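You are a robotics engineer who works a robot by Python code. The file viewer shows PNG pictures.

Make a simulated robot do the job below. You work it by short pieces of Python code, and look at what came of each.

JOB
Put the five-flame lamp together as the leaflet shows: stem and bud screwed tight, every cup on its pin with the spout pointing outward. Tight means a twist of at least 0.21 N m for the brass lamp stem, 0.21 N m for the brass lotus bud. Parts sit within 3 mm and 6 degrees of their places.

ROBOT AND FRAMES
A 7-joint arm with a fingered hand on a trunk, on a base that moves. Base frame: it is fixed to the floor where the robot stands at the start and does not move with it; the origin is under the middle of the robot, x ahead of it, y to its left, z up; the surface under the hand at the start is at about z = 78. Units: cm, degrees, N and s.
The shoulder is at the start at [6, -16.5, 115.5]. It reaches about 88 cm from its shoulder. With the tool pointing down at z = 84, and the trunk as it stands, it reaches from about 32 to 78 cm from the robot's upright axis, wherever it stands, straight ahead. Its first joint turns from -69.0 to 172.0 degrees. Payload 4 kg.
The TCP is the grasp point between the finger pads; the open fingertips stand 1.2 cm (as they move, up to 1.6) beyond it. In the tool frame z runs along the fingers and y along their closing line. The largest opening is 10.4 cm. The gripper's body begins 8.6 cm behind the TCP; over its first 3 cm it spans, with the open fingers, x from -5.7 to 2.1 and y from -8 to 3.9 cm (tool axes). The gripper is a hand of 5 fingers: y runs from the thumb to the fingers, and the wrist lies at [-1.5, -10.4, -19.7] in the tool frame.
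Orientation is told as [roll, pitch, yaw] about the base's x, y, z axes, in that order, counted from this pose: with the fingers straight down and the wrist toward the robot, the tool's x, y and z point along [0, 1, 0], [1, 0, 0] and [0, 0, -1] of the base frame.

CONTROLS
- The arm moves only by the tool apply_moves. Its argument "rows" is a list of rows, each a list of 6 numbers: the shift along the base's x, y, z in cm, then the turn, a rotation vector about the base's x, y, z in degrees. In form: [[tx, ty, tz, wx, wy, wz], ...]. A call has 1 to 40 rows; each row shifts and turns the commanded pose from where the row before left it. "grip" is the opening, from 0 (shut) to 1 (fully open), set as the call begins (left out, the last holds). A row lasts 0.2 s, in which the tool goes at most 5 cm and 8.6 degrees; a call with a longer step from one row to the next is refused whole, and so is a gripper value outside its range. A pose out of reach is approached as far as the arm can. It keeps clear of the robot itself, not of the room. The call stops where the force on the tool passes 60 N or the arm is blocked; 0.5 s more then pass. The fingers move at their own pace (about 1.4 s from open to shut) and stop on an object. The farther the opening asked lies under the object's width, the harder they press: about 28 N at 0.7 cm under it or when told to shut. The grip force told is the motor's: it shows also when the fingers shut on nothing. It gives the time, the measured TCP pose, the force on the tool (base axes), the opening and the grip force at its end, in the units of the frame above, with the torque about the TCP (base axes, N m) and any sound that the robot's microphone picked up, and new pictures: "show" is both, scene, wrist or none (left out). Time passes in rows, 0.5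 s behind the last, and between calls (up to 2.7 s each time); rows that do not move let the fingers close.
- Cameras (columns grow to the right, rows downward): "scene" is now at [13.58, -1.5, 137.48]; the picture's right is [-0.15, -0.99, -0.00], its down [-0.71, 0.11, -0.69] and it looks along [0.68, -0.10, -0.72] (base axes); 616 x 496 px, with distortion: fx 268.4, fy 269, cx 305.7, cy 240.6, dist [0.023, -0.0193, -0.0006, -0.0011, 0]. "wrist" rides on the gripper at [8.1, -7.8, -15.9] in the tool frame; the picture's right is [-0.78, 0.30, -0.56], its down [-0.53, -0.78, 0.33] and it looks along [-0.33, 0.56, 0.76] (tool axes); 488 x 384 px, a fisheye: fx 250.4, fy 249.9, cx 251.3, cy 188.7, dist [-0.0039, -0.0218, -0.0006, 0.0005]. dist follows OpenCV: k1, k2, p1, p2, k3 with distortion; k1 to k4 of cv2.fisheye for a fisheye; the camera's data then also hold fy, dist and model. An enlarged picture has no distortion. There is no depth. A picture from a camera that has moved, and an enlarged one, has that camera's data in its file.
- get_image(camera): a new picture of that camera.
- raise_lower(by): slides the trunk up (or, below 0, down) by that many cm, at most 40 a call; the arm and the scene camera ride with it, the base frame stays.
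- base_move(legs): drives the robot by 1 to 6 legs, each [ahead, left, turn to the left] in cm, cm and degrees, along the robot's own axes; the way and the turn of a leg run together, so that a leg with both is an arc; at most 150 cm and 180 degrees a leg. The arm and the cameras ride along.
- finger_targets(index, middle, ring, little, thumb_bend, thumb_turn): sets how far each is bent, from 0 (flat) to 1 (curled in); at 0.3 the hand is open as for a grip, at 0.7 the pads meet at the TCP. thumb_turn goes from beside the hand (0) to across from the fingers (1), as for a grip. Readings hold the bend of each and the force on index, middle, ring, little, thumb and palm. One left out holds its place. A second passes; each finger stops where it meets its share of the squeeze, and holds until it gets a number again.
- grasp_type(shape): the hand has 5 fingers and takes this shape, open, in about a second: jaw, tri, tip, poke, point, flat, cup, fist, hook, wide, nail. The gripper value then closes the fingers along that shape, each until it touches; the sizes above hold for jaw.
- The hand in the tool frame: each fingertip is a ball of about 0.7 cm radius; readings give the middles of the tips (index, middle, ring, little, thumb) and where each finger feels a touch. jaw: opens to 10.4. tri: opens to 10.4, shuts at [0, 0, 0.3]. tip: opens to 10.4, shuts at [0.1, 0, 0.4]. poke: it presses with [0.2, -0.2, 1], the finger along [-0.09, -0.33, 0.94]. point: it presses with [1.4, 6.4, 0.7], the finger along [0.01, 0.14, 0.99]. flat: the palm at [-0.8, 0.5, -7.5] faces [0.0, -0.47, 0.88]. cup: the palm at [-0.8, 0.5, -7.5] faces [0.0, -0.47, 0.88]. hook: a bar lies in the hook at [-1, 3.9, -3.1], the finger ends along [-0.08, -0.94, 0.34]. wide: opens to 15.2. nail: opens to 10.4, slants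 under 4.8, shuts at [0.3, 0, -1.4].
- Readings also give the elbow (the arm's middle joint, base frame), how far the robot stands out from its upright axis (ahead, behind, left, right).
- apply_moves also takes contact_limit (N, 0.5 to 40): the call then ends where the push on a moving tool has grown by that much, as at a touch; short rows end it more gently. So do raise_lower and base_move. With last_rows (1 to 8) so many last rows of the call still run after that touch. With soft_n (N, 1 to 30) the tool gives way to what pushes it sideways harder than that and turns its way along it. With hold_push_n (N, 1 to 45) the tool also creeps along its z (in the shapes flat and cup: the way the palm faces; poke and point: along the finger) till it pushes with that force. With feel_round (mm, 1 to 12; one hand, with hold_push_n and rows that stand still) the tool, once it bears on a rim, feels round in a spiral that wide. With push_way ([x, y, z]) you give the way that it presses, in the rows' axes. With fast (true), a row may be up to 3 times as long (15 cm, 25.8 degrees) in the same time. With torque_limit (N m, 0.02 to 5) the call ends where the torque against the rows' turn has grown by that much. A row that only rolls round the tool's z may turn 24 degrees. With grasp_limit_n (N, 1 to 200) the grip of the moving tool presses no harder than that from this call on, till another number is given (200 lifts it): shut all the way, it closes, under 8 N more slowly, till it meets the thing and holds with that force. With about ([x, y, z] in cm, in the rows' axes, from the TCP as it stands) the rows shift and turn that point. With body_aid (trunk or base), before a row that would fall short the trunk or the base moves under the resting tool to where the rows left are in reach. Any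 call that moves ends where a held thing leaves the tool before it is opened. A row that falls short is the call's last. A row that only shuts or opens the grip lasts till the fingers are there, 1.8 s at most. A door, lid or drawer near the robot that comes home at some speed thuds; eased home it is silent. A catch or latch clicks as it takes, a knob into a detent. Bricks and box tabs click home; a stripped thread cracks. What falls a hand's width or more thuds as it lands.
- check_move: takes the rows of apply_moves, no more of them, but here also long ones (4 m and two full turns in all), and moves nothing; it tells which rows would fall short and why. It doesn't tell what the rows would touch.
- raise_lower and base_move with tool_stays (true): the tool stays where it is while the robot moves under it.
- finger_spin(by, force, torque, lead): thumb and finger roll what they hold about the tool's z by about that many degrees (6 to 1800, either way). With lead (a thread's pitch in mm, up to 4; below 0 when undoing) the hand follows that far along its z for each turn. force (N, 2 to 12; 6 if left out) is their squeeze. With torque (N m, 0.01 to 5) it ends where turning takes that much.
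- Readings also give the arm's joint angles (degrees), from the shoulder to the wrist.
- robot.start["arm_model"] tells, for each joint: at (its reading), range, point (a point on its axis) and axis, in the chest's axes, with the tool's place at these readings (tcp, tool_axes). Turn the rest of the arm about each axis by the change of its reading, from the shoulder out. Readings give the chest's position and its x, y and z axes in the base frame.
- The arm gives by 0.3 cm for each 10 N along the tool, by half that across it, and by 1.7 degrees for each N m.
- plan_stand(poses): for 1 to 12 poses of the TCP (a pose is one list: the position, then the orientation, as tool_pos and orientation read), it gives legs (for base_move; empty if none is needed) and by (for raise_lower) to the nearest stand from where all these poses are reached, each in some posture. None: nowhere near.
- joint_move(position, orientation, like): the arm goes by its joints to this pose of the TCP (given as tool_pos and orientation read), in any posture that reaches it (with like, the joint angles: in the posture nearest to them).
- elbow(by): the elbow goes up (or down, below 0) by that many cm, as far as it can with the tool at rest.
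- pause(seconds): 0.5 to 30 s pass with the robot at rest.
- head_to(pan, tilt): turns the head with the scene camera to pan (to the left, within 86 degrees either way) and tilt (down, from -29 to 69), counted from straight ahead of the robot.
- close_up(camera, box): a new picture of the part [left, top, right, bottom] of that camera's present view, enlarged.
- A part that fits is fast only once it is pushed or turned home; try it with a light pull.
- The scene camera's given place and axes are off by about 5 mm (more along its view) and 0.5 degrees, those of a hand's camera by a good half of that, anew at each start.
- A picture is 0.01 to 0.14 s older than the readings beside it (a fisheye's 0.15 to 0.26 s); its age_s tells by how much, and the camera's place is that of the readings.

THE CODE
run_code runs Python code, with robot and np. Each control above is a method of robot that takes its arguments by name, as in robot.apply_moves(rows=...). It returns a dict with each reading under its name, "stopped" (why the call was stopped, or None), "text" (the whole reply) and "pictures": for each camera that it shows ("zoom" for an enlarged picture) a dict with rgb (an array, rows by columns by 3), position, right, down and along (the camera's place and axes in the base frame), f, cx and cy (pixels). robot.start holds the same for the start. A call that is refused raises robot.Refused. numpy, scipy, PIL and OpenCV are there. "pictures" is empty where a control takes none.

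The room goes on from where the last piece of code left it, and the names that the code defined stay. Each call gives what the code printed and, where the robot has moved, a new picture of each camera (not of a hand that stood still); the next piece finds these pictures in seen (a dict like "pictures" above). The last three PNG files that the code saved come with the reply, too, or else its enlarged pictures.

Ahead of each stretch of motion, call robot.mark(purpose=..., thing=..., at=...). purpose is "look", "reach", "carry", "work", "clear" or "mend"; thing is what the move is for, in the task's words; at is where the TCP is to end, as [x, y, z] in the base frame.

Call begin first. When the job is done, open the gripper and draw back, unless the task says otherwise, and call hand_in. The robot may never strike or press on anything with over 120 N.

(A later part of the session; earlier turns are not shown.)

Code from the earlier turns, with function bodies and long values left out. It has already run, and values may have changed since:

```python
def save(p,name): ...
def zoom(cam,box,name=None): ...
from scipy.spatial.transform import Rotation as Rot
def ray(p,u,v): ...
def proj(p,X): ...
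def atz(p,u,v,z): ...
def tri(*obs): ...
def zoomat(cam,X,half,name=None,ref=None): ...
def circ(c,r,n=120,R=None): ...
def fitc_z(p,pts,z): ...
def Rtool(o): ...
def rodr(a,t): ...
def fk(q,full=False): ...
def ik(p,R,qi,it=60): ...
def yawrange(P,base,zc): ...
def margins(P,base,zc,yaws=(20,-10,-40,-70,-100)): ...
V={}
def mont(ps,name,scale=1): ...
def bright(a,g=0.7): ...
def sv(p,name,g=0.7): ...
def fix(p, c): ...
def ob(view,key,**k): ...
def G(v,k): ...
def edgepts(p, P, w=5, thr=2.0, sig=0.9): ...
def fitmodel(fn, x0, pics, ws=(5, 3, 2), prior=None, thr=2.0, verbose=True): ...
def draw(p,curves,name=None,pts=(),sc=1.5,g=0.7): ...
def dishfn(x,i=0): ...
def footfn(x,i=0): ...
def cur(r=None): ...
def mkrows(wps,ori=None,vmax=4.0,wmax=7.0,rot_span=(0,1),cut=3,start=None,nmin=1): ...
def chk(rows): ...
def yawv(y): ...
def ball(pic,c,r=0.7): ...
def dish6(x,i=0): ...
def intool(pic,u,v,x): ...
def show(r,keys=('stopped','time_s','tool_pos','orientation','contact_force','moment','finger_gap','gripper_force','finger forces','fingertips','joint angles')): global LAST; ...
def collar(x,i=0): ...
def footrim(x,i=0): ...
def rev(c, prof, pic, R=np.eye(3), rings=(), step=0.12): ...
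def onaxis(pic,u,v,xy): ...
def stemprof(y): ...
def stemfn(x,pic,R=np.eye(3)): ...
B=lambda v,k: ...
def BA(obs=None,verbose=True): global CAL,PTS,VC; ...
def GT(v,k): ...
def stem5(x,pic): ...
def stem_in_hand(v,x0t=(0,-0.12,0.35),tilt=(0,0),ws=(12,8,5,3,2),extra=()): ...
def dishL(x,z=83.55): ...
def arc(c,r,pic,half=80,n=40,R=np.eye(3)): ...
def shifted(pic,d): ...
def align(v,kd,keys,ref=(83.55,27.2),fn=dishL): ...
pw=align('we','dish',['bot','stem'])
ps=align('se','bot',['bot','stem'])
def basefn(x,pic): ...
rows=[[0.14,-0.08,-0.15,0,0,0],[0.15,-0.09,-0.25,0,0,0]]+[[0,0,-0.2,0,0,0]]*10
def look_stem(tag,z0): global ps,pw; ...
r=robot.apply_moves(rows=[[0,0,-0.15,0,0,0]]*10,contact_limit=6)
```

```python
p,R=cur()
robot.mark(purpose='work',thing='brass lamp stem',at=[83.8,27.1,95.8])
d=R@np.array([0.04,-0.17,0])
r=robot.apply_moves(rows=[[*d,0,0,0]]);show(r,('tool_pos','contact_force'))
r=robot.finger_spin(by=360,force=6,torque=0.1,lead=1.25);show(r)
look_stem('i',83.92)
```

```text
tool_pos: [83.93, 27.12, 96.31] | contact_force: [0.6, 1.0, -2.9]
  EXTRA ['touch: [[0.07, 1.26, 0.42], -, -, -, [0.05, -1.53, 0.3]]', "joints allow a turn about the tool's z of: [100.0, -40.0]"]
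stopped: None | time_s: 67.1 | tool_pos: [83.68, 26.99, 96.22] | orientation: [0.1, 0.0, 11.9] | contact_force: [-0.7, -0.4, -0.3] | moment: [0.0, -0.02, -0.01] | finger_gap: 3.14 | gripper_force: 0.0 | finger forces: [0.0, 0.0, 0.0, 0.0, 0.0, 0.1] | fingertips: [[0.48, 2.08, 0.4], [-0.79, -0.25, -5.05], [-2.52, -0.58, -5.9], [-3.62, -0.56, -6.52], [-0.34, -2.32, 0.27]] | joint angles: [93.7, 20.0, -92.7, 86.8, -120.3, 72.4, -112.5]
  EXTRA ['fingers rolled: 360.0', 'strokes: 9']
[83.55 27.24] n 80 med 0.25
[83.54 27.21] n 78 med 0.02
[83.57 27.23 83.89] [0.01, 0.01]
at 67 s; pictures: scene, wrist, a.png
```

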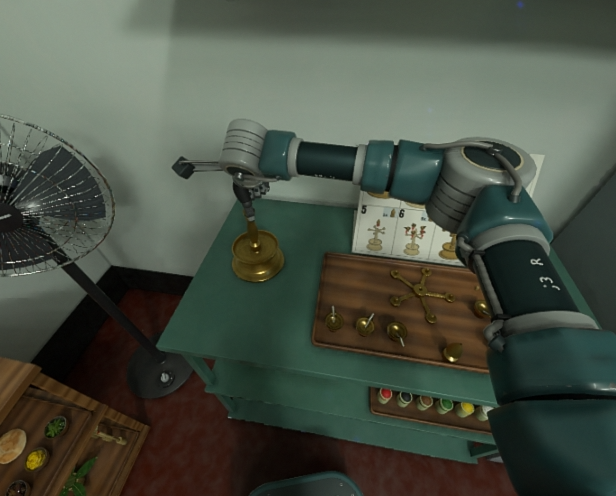

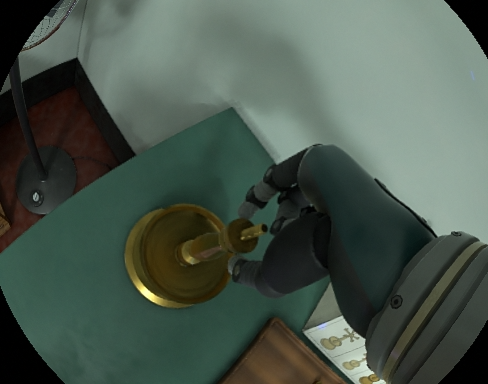

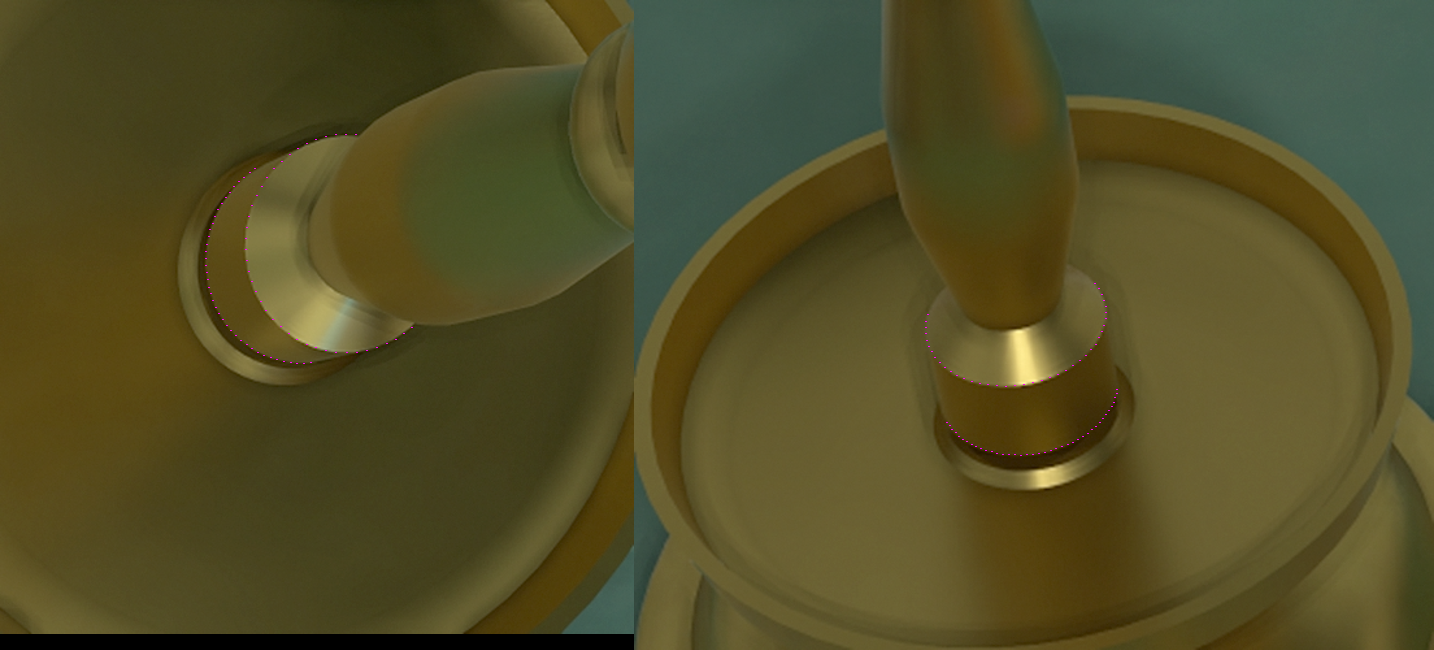

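```python
r=robot.finger_spin(by=1000,force=7,torque=0.1,lead=1.5);show(r)
look_stem('j',83.58)
```

```text
stopped: the twist at the wrist rose to the torque asked for | time_s: 127.2 | tool_pos: [83.57, 26.92, 94.55] | orientation: [0.4, -0.1, -37.8] | contact_force: [-0.5, -0.4, 0.4] | moment: [0.02, -0.02, 0.04] | finger_gap: 3.44 | gripper_force: 0.1 | finger forces: [0.0, 0.0, 0.0, 0.0, 0.0, 0.0] | fingertips: [[-0.05, 2.44, 0.37], [-0.89, -0.35, -4.52], [-2.53, -0.63, -5.46], [-3.57, -0.81, -6.24], [-0.02, -2.42, 0.24]] | joint angles: [92.7, 5.3, -94.6, 72.2, -121.2, 99.7, -70.4]
  EXTRA ['mean force: [-0.57, -0.49, 0.57]', 'fingers rolled: 793.0', 'strokes: 21']
[83.58 27.24] n 80 med 0.25
[83.53 27.2 ] n 80 med 0.37
[83.58 27.21 83.52] [0.0, 0.0]
at 127 s; pictures: scene, wrist, a.png
```

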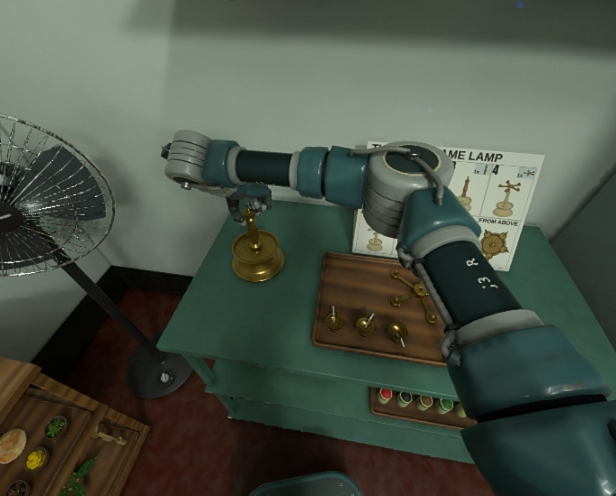

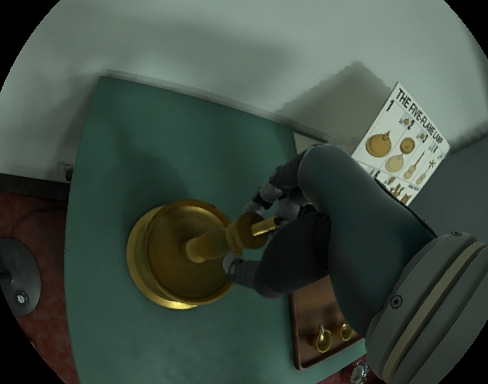

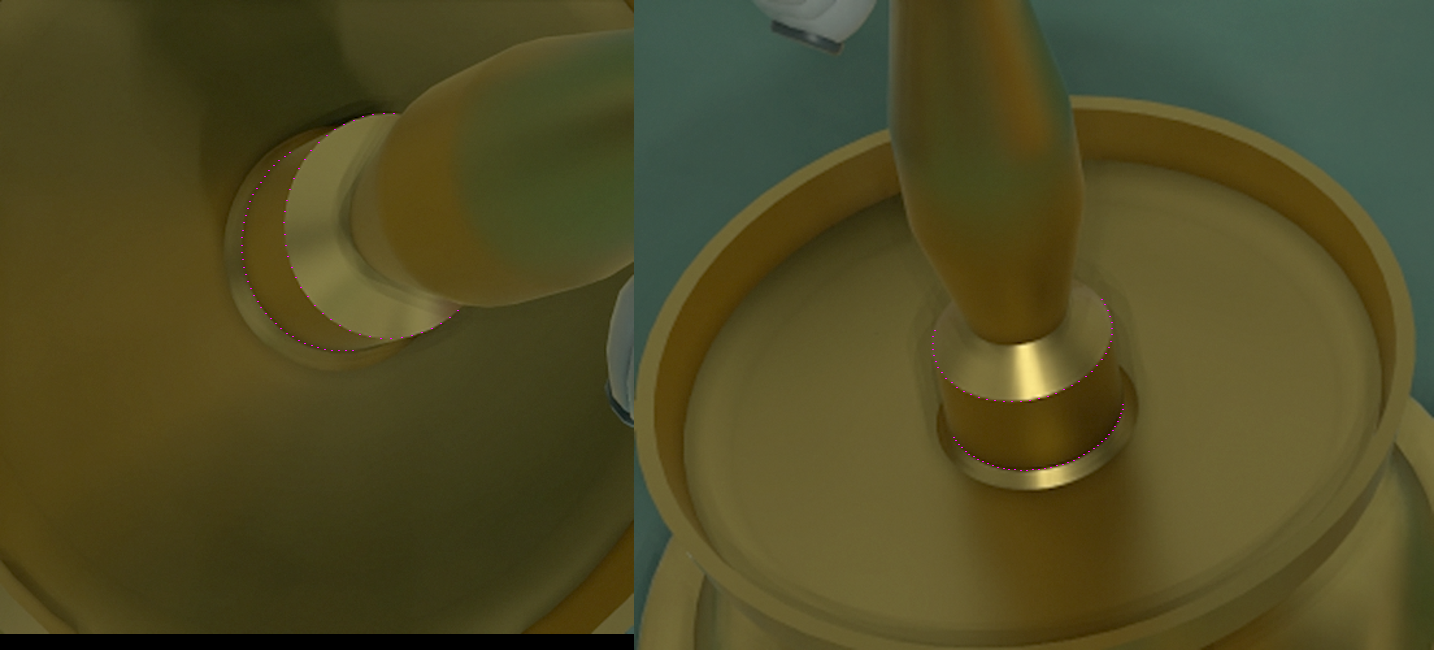

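```python
print(LAST['text'])
V['wj']['stem']=zoom('wrist',[175,165,305,295]);V['sj']['stem']=zoom('scene',[215,185,295,255])
y,f=stem_in_hand('wj',(0.1,-0.1,-1.1))
mont([draw(GT(v,'stem'),f(y,GT(v,'stem')),sc=1.3) for v in('wj','sj')],'a.png')
```

```text
time_s: 127.2
tool_pos: [83.57, 26.92, 94.55]
orientation: [0.4, -0.1, -37.8]
contact_force: [-0.5, -0.4, 0.4]
mean force: [-0.57, -0.49, 0.57]
moment: [0.02, -0.02, 0.04]
finger_gap: 3.44
gripper_force: 0.1
shape: tip
bend: [0.57, 0.92, 0.95, 0.96, 0.57, 1.0]
finger forces: [0.0, 0.0, 0.0, 0.0, 0.0, 0.0]
fingertips: [[-0.05, 2.44, 0.37], [-0.89, -0.35, -4.52], [-2.53, -0.63, -5.46], [-3.57, -0.81, -6.24], [-0.02, -2.42, 0.24]]
joint angles: [92.7, 5.3, -94.6, 72.2, -121.2, 99.7, -70.4]
elbow: [62.98, 2.11, 116.19]
trunk travel left (down, up): [-64.3, 26.7]
robot x, y, heading: [21.14, 14.39, 7.0]
stands out: [67.7, 24.0, 24.0, 24.4]
chest position: [21.57, 14.73, 114.75]
chest axes: [[0.9925, 0.1219, -0.0034], [-0.1219, 0.9925, 0.0009], [0.0034, -0.0005, 1.0]]
head pan, tilt: [-8.8, 46.0]
fingers rolled: 793.0
strokes: 21
stopped: the twist at the wrist rose to the torque asked for
[8.355e+01 2.724e+01 9.578e+01 1.000e-01 4.000e-02] n 170 med 0.19
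collar in tool [ 0.25 -0.21 -1.23] bottom [83.54 27.27 83.38] in tool [ 0.17 -0.26 11.17]
at 127 s; pictures: a.png
```

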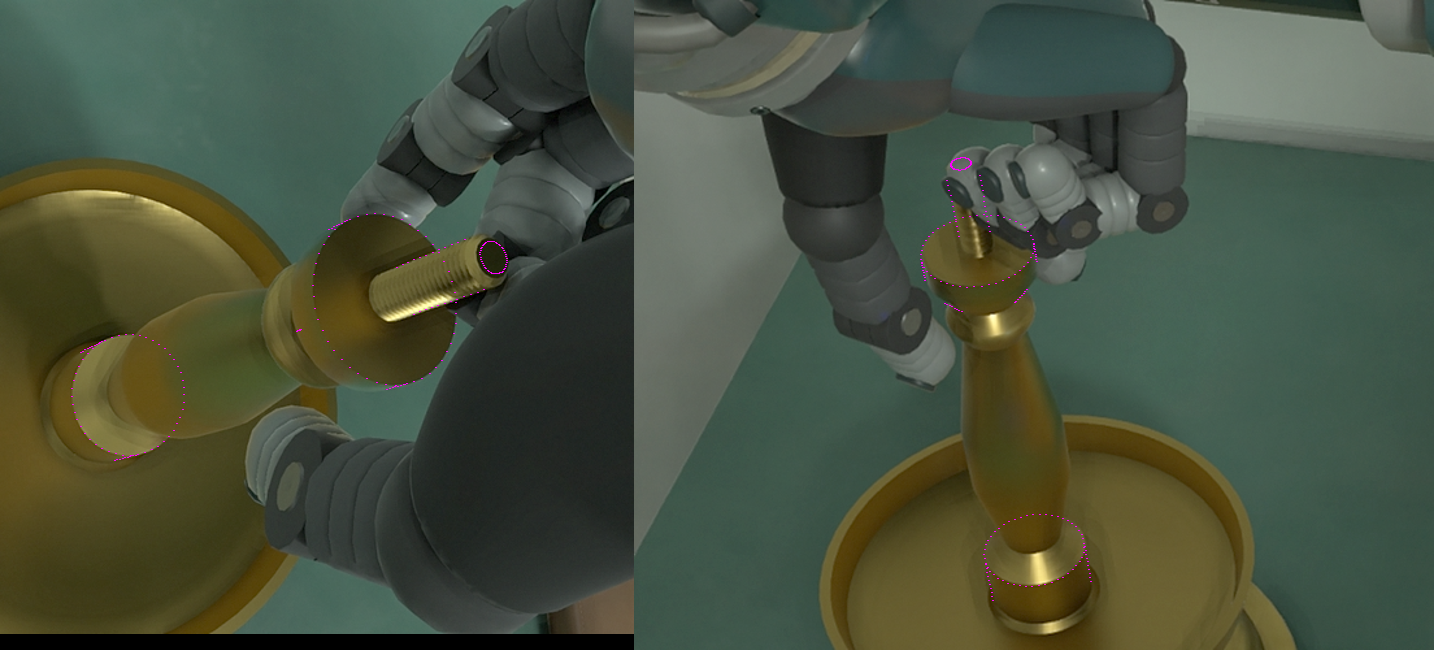

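```python
p,R=cur()
d=R@np.array([0.2,-0.1,0])
r=robot.apply_moves(rows=[[*d,0,0,0]]+[[0]*6]*4,grip=0.0,grasp_limit_n=200);show(r)
rows=[[0,0,0,0,0,-2.0]]*22;chk(rows)
```

```text
stopped: None | time_s: 128.7 | tool_pos: [83.64, 27.15, 94.65] | orientation: [0.6, -0.3, -37.9] | contact_force: [-0.1, -2.0, 0.4] | moment: [-0.1, -0.21, -0.05] | finger_gap: 1.83 | gripper_force: 27.9 | finger forces: [18.2, 0.4, 0.1, 0.1, 17.4, 0.0] | fingertips: [[0.1, 1.32, 0.34], [-0.9, -0.28, -4.89], [-2.46, -0.67, -5.75], [-3.6, -0.76, -6.4], [0.1, -1.5, 0.29]] | joint angles: [92.7, 5.1, -94.6, 71.9, -121.3, 99.7, -70.4]
  EXTRA ['mean force: [-0.06, -0.92, -0.09]', 'touch: [[0.13, 1.13, 0.42], [-0.21, 0.34, -3.18], -, -, [0.12, -1.24, -0.44]]', "joints allow a turn about the tool's z of: [50.0, -90.0]"]
22 rows; every row is in reach
fingertips at the last pose, as now bent (base frame): [[83.9, 25.9, 94.2], [82.7, 27.4, 99.5], [81.0, 27.6, 100.3], [79.9, 27.5, 101.0], [83.5, 28.7, 94.4]]
at 129 s; pictures: scene, wrist
```

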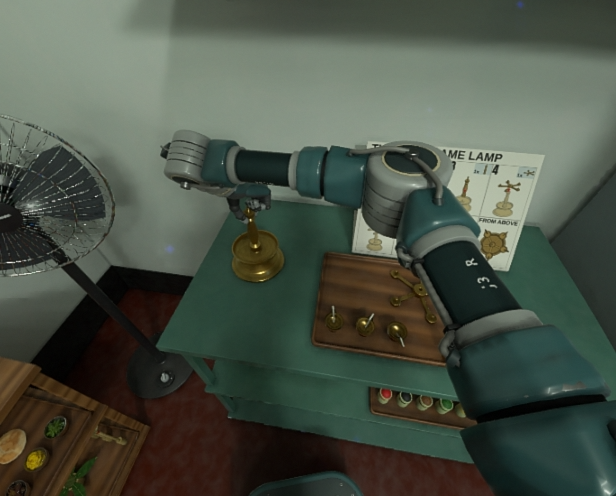

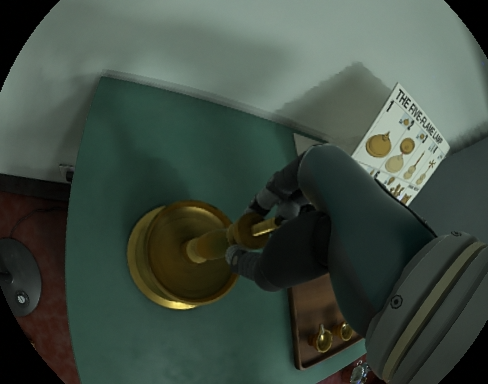

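```python
p,R=cur()
r=robot.apply_moves(rows=[[0,0,0,0,0,-2.0]]*20,torque_limit=0.31,about=(R@np.array([0.1,-0.08,0])).tolist());show(r)
```

```text
stopped: stopped in row 13: the torque grew by the amount asked; the commanded pose is now the measured one | time_s: 133.7 | tool_pos: [83.45, 27.17, 94.52] | orientation: [0.6, -1.3, -60.5] | contact_force: [-2.6, -2.7, 1.6] | moment: [-0.31, -0.29, 0.32] | finger_gap: 1.55 | gripper_force: 27.8 | finger forces: [29.5, 0.0, 0.0, 0.0, 29.3, 0.0] | fingertips: [[0.11, 1.28, 0.33], [-0.92, -0.26, -5.97], [-2.47, -0.35, -6.48], [-3.64, -0.5, -7.07], [0.12, -1.4, 0.22]] | joint angles: [91.6, -3.4, -94.0, 57.2, -118.2, 109.7, -56.8]
  EXTRA ['touch: [[0.18, 0.94, 0.26], -, -, -, [0.15, -1.26, -0.6]]', "joints allow a turn about the tool's z of: [30.0, -110.0]", 'stopped in row 13: the torque grew by the amount asked; the commanded pose is now the measured one']
at 134 s; pictures: scene, wrist
```

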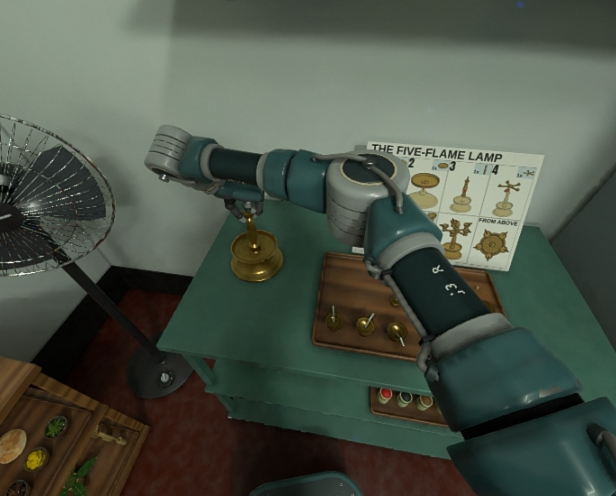

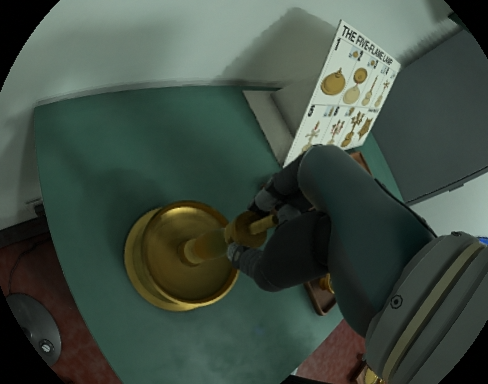

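```python
def line(a,b,n=25): return np.linspace(np.array(a,float),np.array(b,float),n)
# x: cx,cy,ztop,ang, hub r, hub h, hole r, R, disc r, disc top (below hub top), disc bottom, arm top, arm half width, pin top
def spiderfn(x,pic,Rm=np.eye(3),arms=range(5),full=True):
    c=np.array(x[:3]);T=lambda v:c+Rm@np.array(v,float);out=[circ(c,x[4],50,Rm),circ(c,x[6],24,Rm)]
    if full: out.append(arc(T([0,0,-x[5]]),x[4],pic,70,30,Rm))
    for k in arms:
        a=np.radians(x[3]+72*k);u=np.array([np.cos(a),np.sin(a),0]);w=np.array([-u[1],u[0],0])
        out.append(circ(T(u*x[7]-[0,0,x[9]]),x[8],36,Rm))
        if full:
            out.append(arc(T(u*x[7]-[0,0,x[10]]),x[8],pic,70,20,Rm))
            for sg in(-1,1): out.append(line(T(u*2.4+sg*w*x[12]-[0,0,x[11]]),T(u*5.6+sg*w*x[12]-[0,0,x[11]]),14))
    return out
pics=[G('sa','sp'),G('s0','M'),G('w1','sp'),G('w0','sp'),G('wa','hub'),G('wb','sp')]
xp0=np.array([71.84,-14.26,80.3,39.6,1.6,1.5,0.44,7.25,1.15,0.7,1.5,0.8,0.4,0.25])
xp=fitmodel(lambda x,i:spiderfn(x,pics[i]),xp0,pics,ws=(6,4,3,2),prior=lambda y:(y-xp0)/1.0)
mont([draw(q,spiderfn(xp,q),sc=1.4) for q in pics[:2]],'a.png');mont([draw(q,spiderfn(xp,q),sc=1.4) for q in pics[2:4]],'b.png')
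```

```text
[ 71.85 -14.26  80.26  39.39   1.6    1.57   0.43   7.2    1.2    0.8
   1.56   1.01   0.44   0.25] n 2551 med 0.26
at 134 s; pictures: a.png, b.png
```

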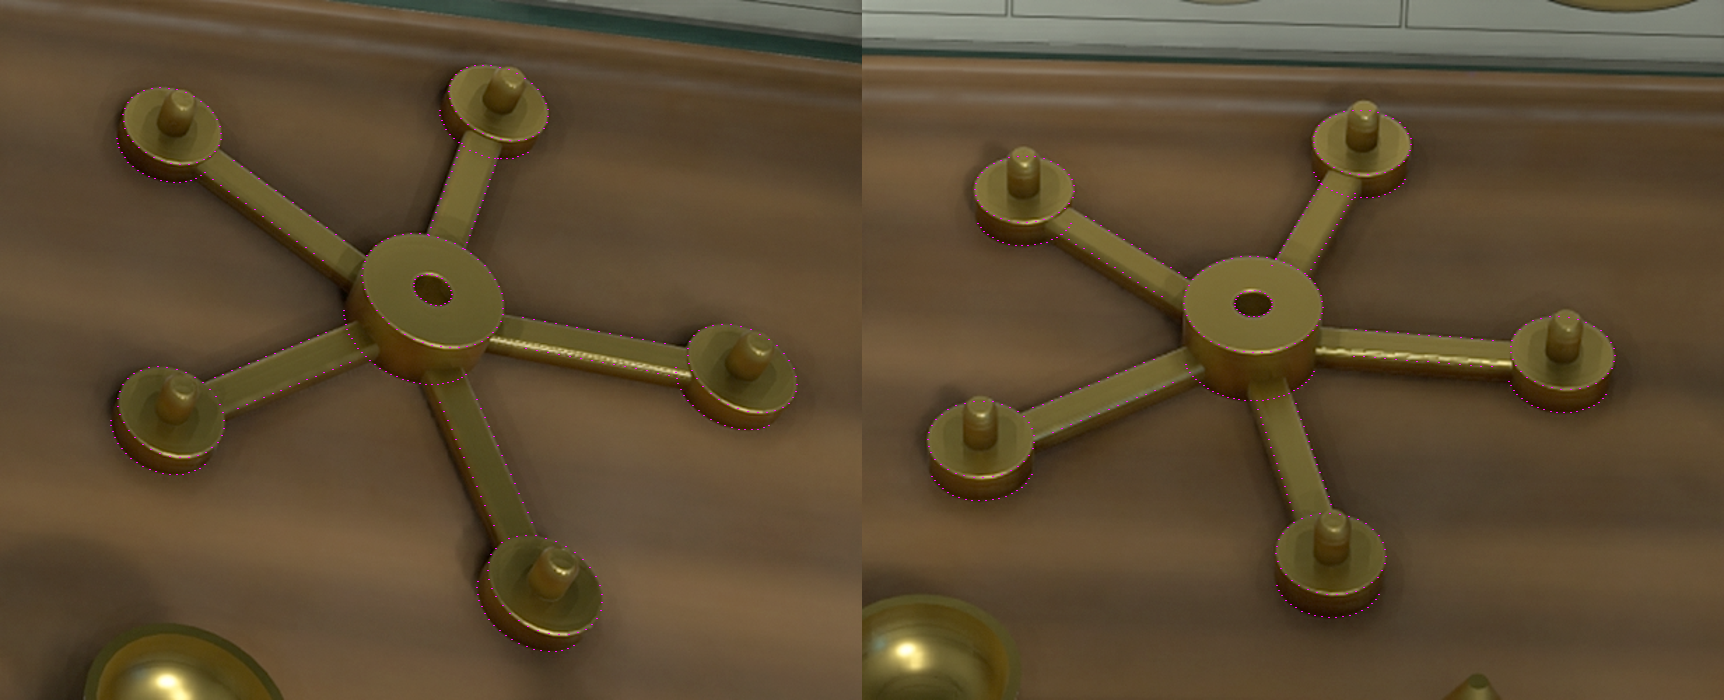

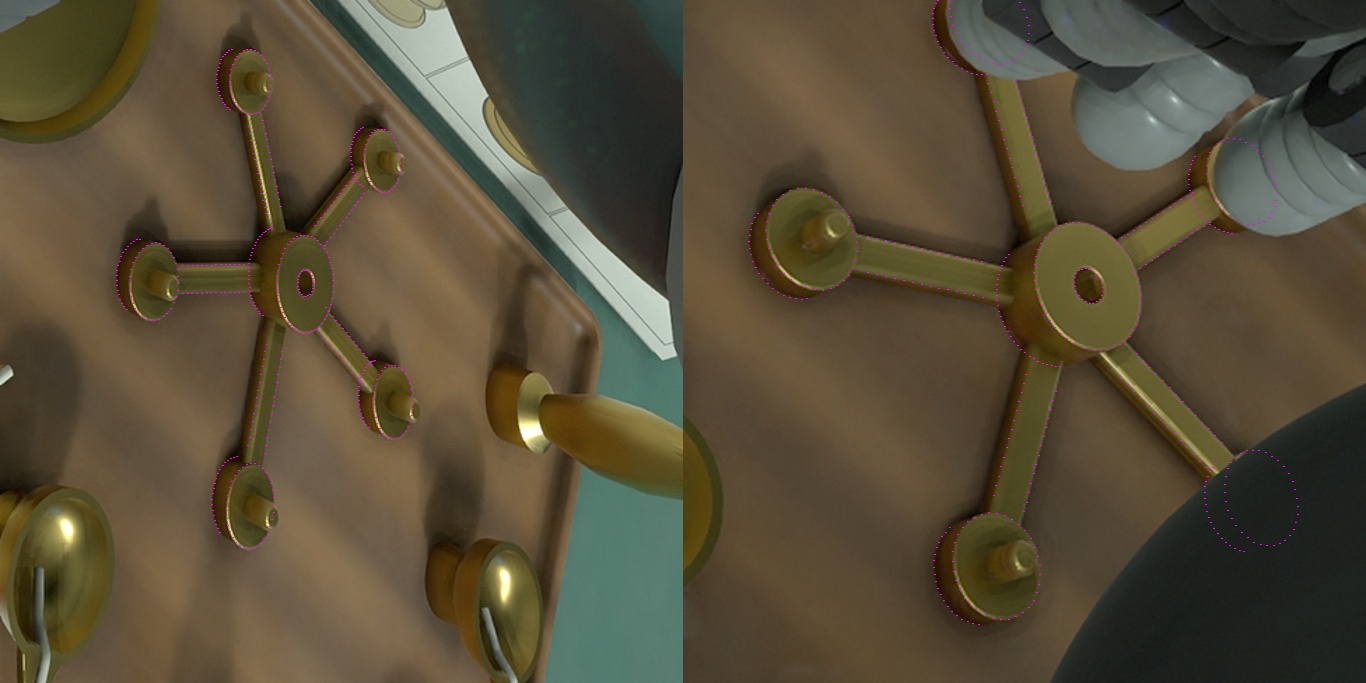

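```python
p,R=cur()
robot.mark(purpose='clear',thing='brass lamp stem',at=(p+[0,0,7]).round(1).tolist())
r=robot.apply_moves(rows=[[0]*6],grip=0.38);show(r)
p,R=cur()
tgt=np.array([71.85,-14.26,84.0])
rows=mkrows([p+[0,0,9],[75,0,100],tgt+[0,0,6],tgt],[0,0,-32.6],vmax=4.5,rot_span=(0.15,0.85));chk(rows)
print(np.cumsum(np.array(rows),0)[:6,:3].round(1))
```

```text
stopped: None | time_s: 135.4 | tool_pos: [83.55, 27.35, 94.59] | orientation: [0.5, -0.6, -61.0] | contact_force: [0.8, -1.0, 0.0] | moment: [-0.01, -0.01, 0.01] | finger_gap: 4.12 | gripper_force: 0.1 | finger forces: [0.0, 0.0, 0.1, 0.0, 0.0, 0.0] | fingertips: [[-0.06, 2.82, 0.4], [-0.88, -0.42, -4.79], [-2.48, -0.58, -5.76], [-3.78, -0.67, -6.28], [0.05, -2.8, 0.28]] | joint angles: [91.5, -3.4, -93.7, 56.7, -117.8, 109.7, -56.7]
  EXTRA ['mean force: [-0.5, -0.63, 0.97]', "joints allow a turn about the tool's z of: [30.0, -110.0]"]
16 rows; every row is in reach
fingertips at the last pose, as now bent (base frame): [[74.1, -15.8, 83.6], [71.0, -14.9, 88.7], [69.9, -16.2, 89.7], [69.2, -17.1, 90.3], [69.5, -12.9, 83.7]]
[[  0.    0.    0.8]
 [  0.    0.    3.4]
 [ -0.5  -1.7   6.8]
 [ -1.7  -5.5   7.7]
 [ -3.   -9.6   7.6]
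 [ -4.3 -13.6   7.2]]
at 135 s; pictures: scene, wrist
```

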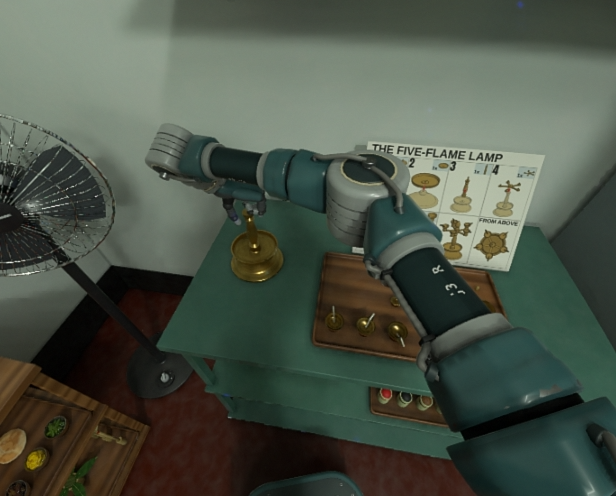

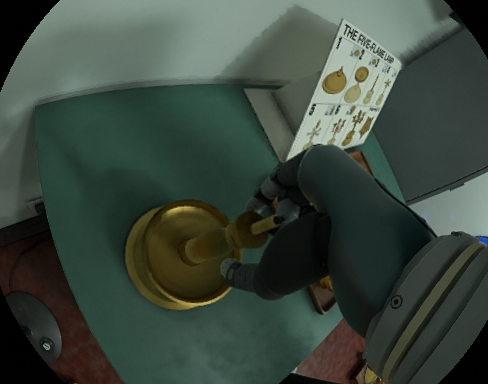

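```python
V['wk']={'stem':zoom('wrist',[175,165,305,295])}
rows=mkrows([p+[0,0,10.5],[75,0,99],tgt+[0,0,6],tgt],[0,0,-32.6],vmax=4.2,rot_span=(0.15,0.85))
robot.mark(purpose='reach',thing='five-arm ring of the lamp',at=[71.85,-14.26,80.3])
r=robot.apply_moves(rows=rows);show(r,('stopped','tool_pos','orientation'))
r=robot.grasp_type(shape='tri');show(r)
V['wl']={'sp':zoom('wrist',[140,165,300,325]),'hub':zoom('wrist',[185,212,250,277])};V['sl']={'sp':zoom('scene',[378,255,460,328]),'lamp':zoom('scene',[205,185,315,285]),'top':zoom('scene',[225,190,275,230])}
p,R=cur()
pic=GT('wl','sp');pics=[pic,GT('wl','hub')]
x=fitmodel(lambda x,i:spiderfn(np.r_[x,xp[4:]],pics[i]),xp[:4],pics,ws=(10,6,3,2))
print('hub top in tool',(R.T@(x[:3]-p)).round(2))
mont([draw(q,spiderfn(np.r_[x,xp[4:]],q),sc=1.3) for q in (pic,GT('sl','sp'))],'a.png')
mont([B('sl','lamp'),B('sl','top')],'b.png')
```

```text
stopped: None | tool_pos: [71.89, -14.41, 83.94] | orientation: [-0.2, 0.2, -32.3]
  EXTRA ["joints allow a turn about the tool's z of: [290.0, -50.0]"]
stopped: None | time_s: 140.9 | tool_pos: [71.89, -14.38, 83.97] | orientation: [-0.2, 0.2, -32.3] | contact_force: [-0.3, 0.2, 0.1] | moment: [-0.01, -0.01, 0.01] | finger_gap: 9.23 | gripper_force: 0.0 | finger forces: [0.0, 0.0, 0.1, 0.1, 0.0, 0.1] | fingertips: [[0.61, 5.71, 0.28], [-0.94, 5.45, 0.37], [-2.47, -0.68, -5.5], [-3.58, -0.9, -6.14], [0.01, -5.89, 0.1]] | joint angles: [100.1, 76.2, -124.0, 120.9, -140.6, 70.2, -80.0]
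[ 71.82 -14.33  80.19  39.36] n 593 med 0.25
hub top in tool [ 0.01 -0.07  3.78]
at 141 s; pictures: scene, wrist, a.png, b.png
```

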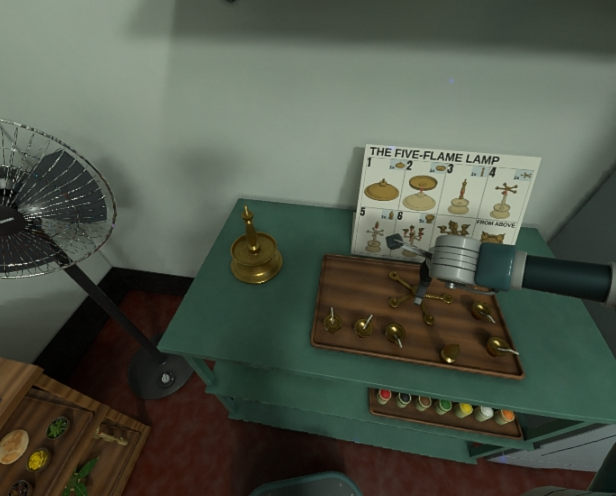

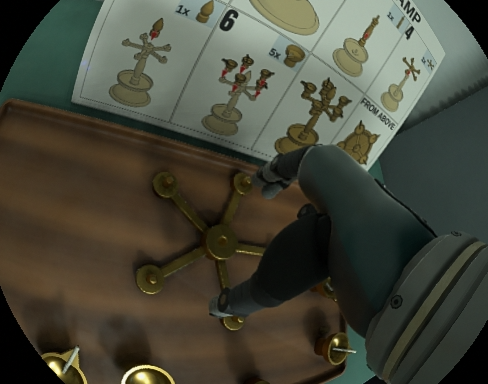

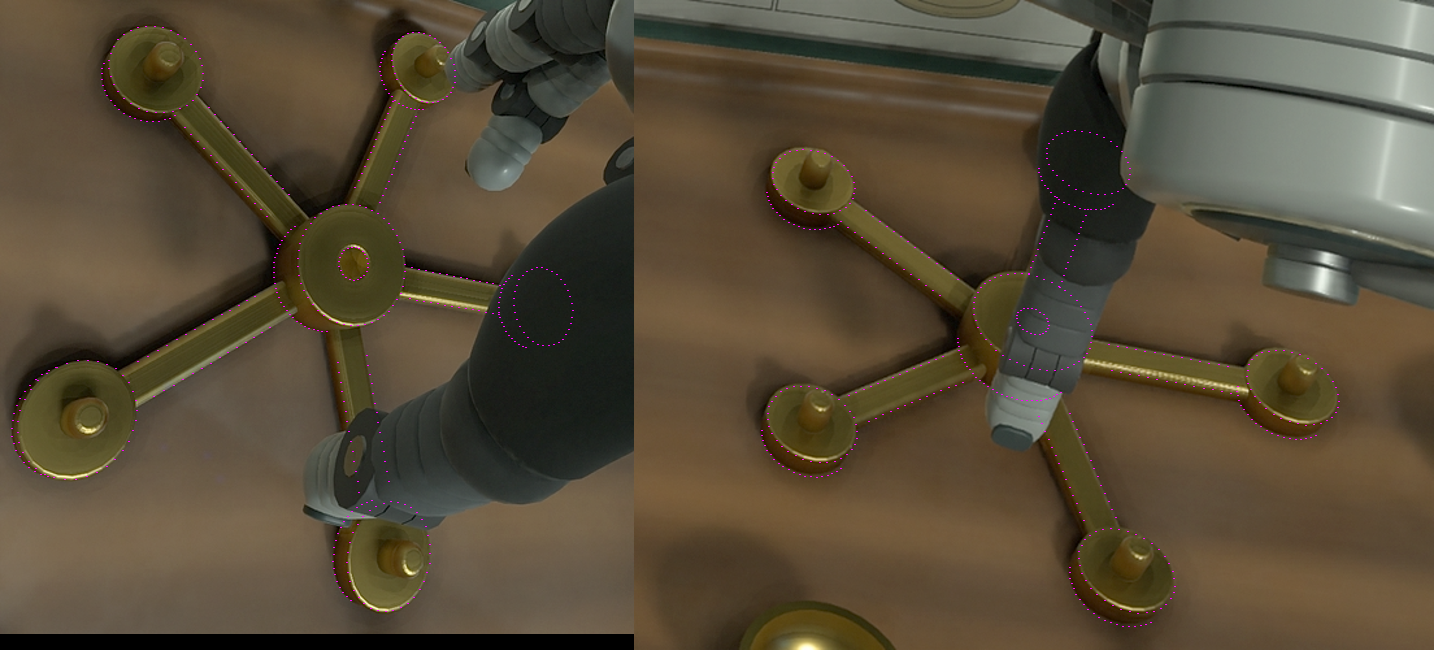

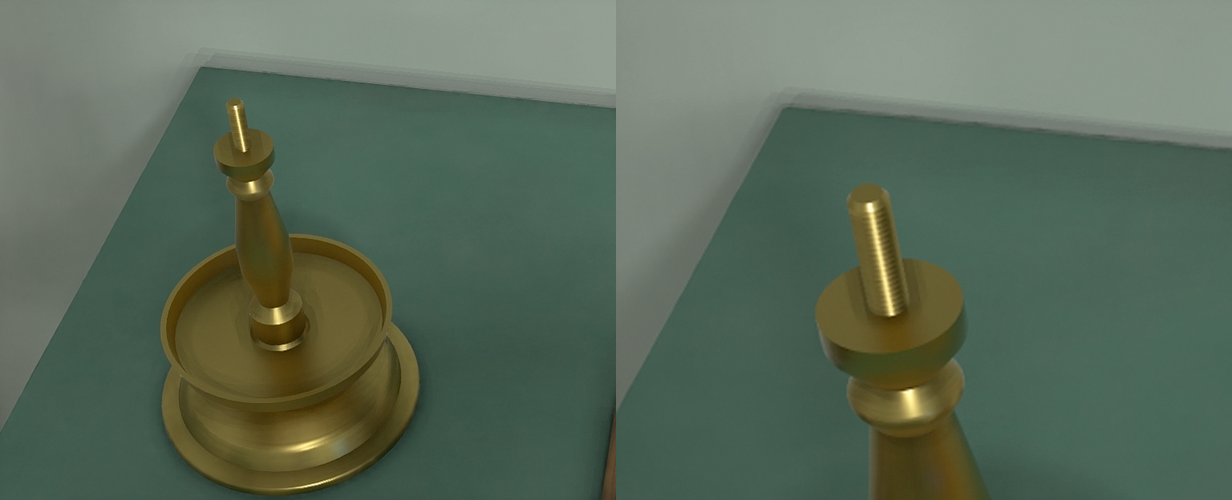

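```python
d=R@np.array([0.13,-0.05,0])
rows=[[d[0]/2,d[1]/2,-0.5,0,0,0]]*2+[[0,0,-0.5,0,0,0]]*4+[[0,0,-0.15,0,0,0]]*7
r=robot.apply_moves(rows=rows,grip=0.44,contact_limit=2.5);show(r)
def spider_in_hand(v,t0,ang,tilt=(0,0),ws=(10,6,3,2)):
    p,R=cur()
    V[v]={'sp':zoom('wrist',[140,140,330,330]),'hub':zoom('wrist',[212,200,277,265])}
    pics=[GT(v,'sp'),GT(v,'hub')]
    f=lambda y,q,**k:spiderfn(np.r_[y[:4],xp[4:]],q,Rot.from_rotvec([y[4],y[5],0],degrees=True).as_matrix(),**k)
    y=fitmodel(lambda y,i:f(y,pics[i]),[*(p+R@t0),ang,*tilt],pics,ws=ws)
    print('hub top in tool',(R.T@(y[:3]-p)).round(2))
    mont([draw(q,f(y,q),sc=1.3) for q in pics],'a.png')
    return y,f
y,f=spider_in_hand('wm',(-0.12,0,80.22*-1+LAST['tool_pos'][2]),39.4)
```

```text
stopped: stopped in row 12: the force on the tool changed by as much as was asked; the commanded pose now lies on the row's line, as far along as the tool got | time_s: 146.0 | tool_pos: [71.99, -14.16, 80.49] | orientation: [-0.3, 0.2, -32.3] | contact_force: [0.0, -0.1, 1.2] | moment: [-0.04, 0.01, 0.01] | finger_gap: 4.52 | gripper_force: 0.0 | finger forces: [0.1, 0.6, 0.1, 0.0, 0.0, 0.0] | fingertips: [[0.85, 3.01, 0.4], [-0.84, 3.03, 0.31], [-2.47, -0.68, -5.5], [-3.65, -0.78, -6.11], [-0.07, -3.04, 0.24]] | joint angles: [95.2, 74.0, -124.3, 118.7, -144.4, 67.7, -76.0]
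  EXTRA ['touch: [-, [-0.56, 2.85, 1.15], -, -, -]', "joints allow a turn about the tool's z of: [290.0, -50.0]", "stopped in row 12: the force on the tool changed by as much as was asked; the commanded pose now lies on the row's line, as far along as the tool got"]
[ 71.84 -14.21  80.31  39.31   0.32   0.13] n 540 med 0.28
hub top in tool [-0.13 -0.1   0.18]
at 146 s; pictures: scene, wrist, a.png
```

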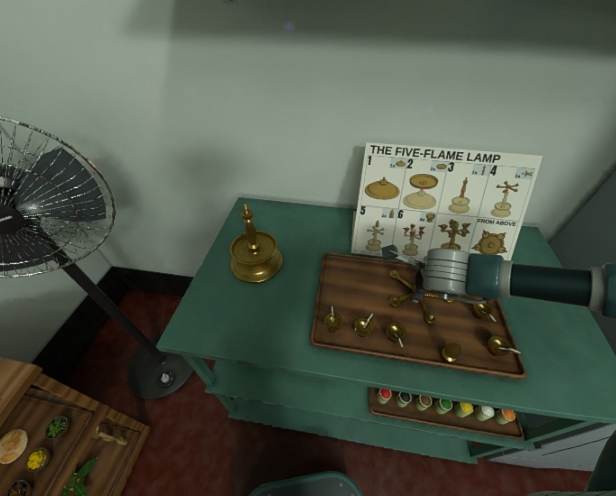

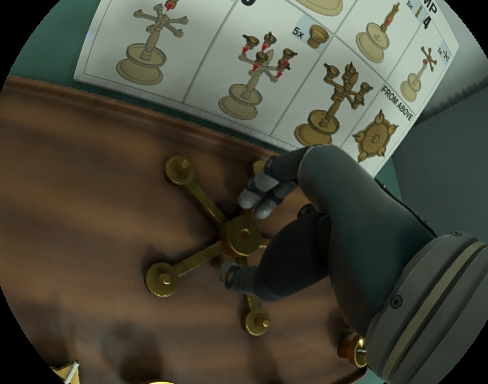

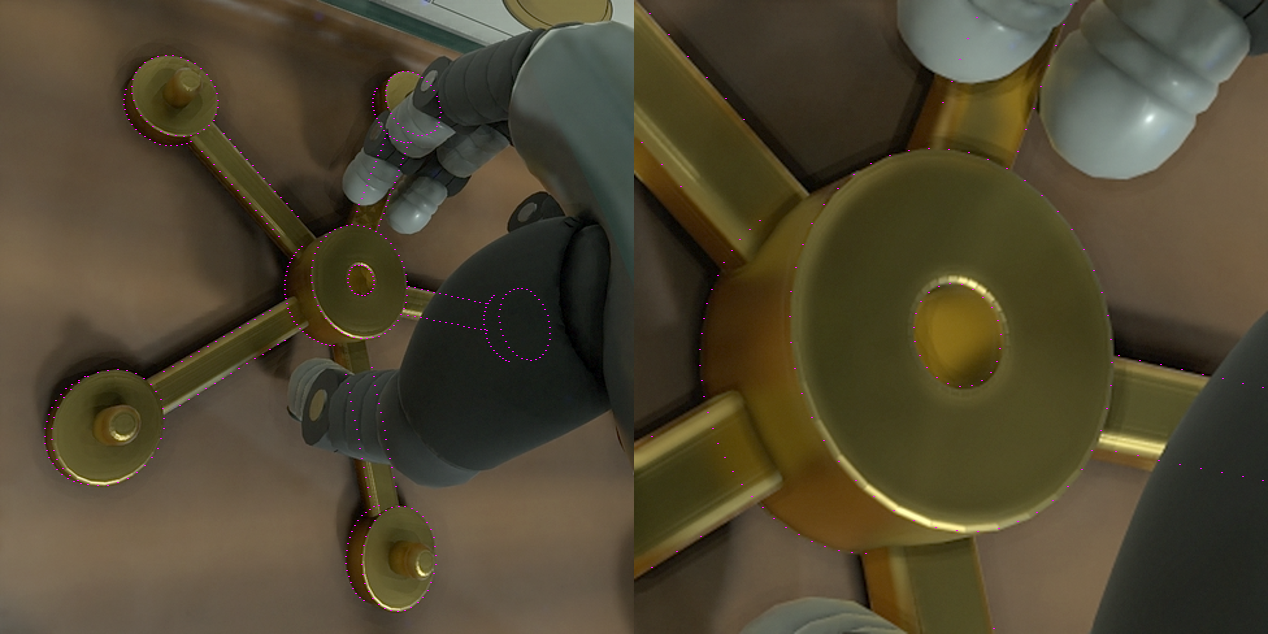

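```python
p,R=cur()
d=R@np.array([-0.12,-0.08,0.14])
r=robot.apply_moves(rows=[[*d,0,0,0]]+[[0]*6]*7,grip=0.0,grasp_limit_n=16);show(r)
y,f=spider_in_hand('wn',(0,0,0.05),39.4)
```

```text
stopped: None | time_s: 148.1 | tool_pos: [71.63, -14.23, 80.4] | orientation: [-0.3, 0.2, -32.3] | contact_force: [0.7, -1.1, -0.5] | moment: [-0.02, 0.0, 0.0] | finger_gap: 2.45 | gripper_force: 15.7 | finger forces: [7.4, 7.0, 0.1, 0.0, 13.0, 0.0] | fingertips: [[0.88, 1.95, 0.31], [-0.83, 2.01, 0.33], [-2.43, -0.69, -6.31], [-3.56, -0.68, -6.84], [0.01, -1.9, 0.25]] | joint angles: [95.0, 74.2, -124.4, 118.9, -144.7, 67.7, -75.8]
  EXTRA ['mean force: [0.7, -0.24, 1.07]', 'touch: [[0.58, 1.54, 0.39], [-0.58, 1.59, 0.34], -, -, [-0.01, -1.39, 0.27]]', "joints allow a turn about the tool's z of: [290.0, -50.0]"]
[ 7.179e+01 -1.417e+01  8.024e+01  3.949e+01  2.500e-01  8.000e-02] n 506 med 0.28
hub top in tool [0.14 0.1  0.15]
at 148 s; pictures: scene, wrist, a.png
```

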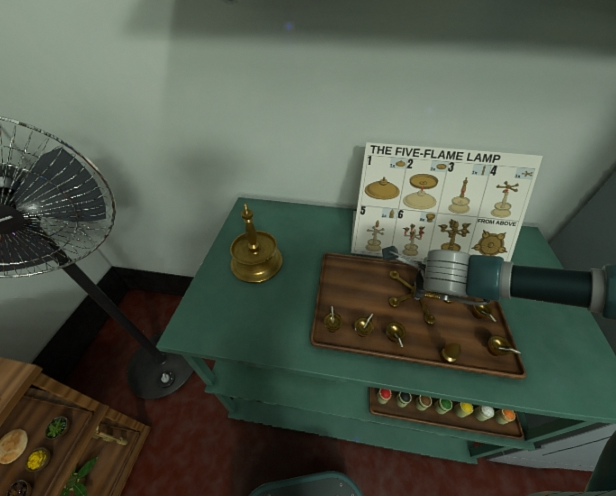

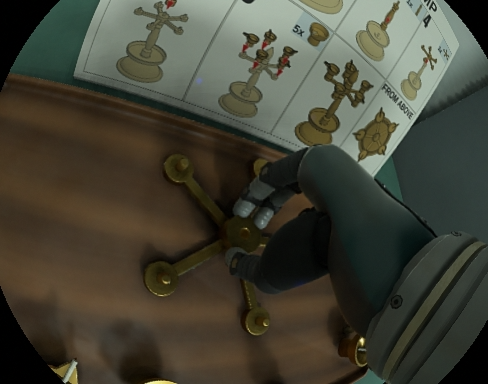

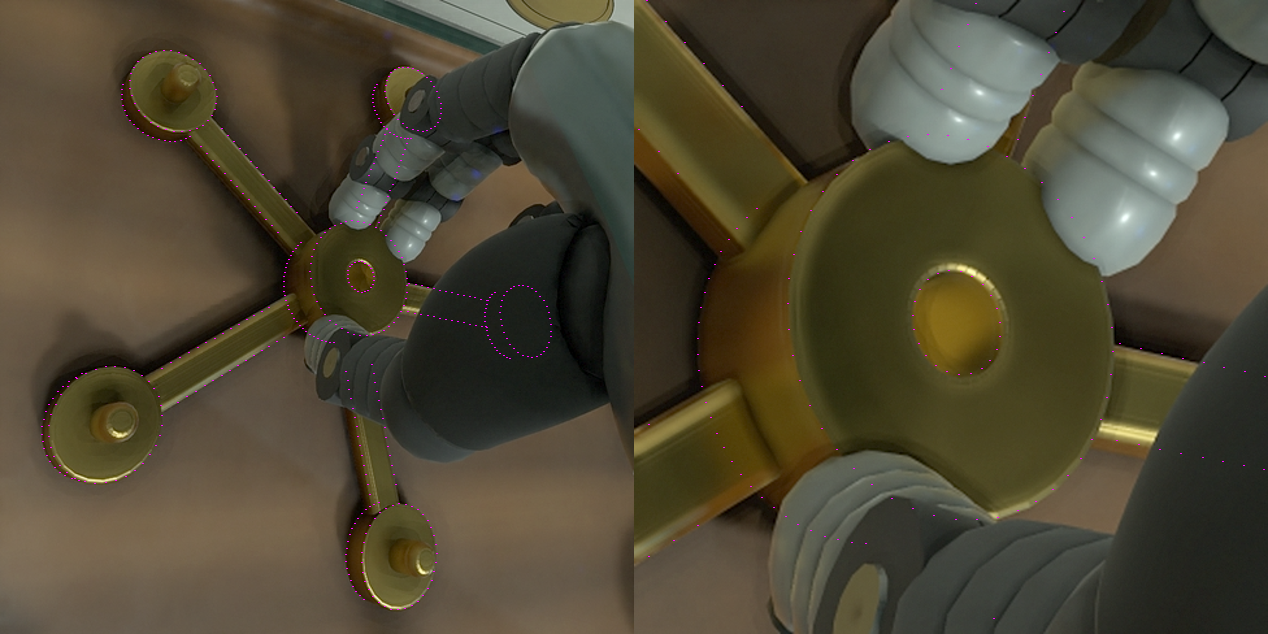

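```python
robot.mark(purpose='carry',thing='five-arm ring of the lamp',at=[83.5,27.3,97.8])
r=robot.apply_moves(rows=[[0,0,0.15,0,0,0],[0,0,0.35,0,0,0],[0,0,0.4,0,0,0]]+[[0]*6]*2);show(r)
y,f=spider_in_hand('wo',(0.14,0.1,0.15),39.5)
# the stem's top from the last clear views
def topfn(x,pic): return rev([x[0],x[1],x[2]],[(0.3,0.39),(2.5,0.39)],pic,step=14,rings=[(0,1.4),(2.72,0.27)])
for k in [('sl','top'),('wk','stem'),('wj','stem')]:
    q=GT(*k);fitmodel(lambda x,i:topfn([x[0],x[1],96.08],q),[83.5,27.3],[q],ws=(14,8,5,3,2))
q=GT('sl','lamp');fitmodel(lambda x,i:dishL(x),[83.5,27.3],[q],ws=(8,5,3,2))
q=GT('sa','lamp');fitmodel(lambda x,i:dishL(x),[83.5,27.3],[q],ws=(8,5,3,2))
```

```text
stopped: None | time_s: 149.4 | tool_pos: [71.86, -14.51, 81.2] | orientation: [-0.3, 0.2, -32.3] | contact_force: [-0.1, 0.3, -2.3] | moment: [0.01, 0.01, -0.01] | finger_gap: 2.38 | gripper_force: 15.9 | finger forces: [7.1, 6.2, 0.0, 0.0, 13.4, 0.1] | fingertips: [[0.88, 1.95, 0.31], [-0.95, 1.99, 0.42], [-2.46, -0.41, -6.6], [-3.71, -0.5, -7.04], [0.01, -1.9, 0.25]] | joint angles: [96.0, 75.1, -123.8, 119.4, -143.6, 68.3, -77.3]
  EXTRA ['mean force: [0.08, -0.42, -2.93]', 'touch: [[0.55, 1.57, 0.46], [-0.71, 1.59, 0.25], -, -, [-0.02, -1.46, 0.29]]', "joints allow a turn about the tool's z of: [290.0, -50.0]"]
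[ 7.181e+01 -1.441e+01  8.106e+01  3.906e+01  7.000e-02  8.100e-01] n 499 med 0.5
hub top in tool [ 0.06 -0.09  0.14]
[83.71 27.53] n 125 med 0.22
[83.59 27.57] n 122 med 0.28
[83.55 27.19] n 127 med 0.26
[83.37 27.43] n 237 med 0.58
[83.65 27.23] n 310 med 0.23
at 149 s; pictures: scene, wrist, a.png
```

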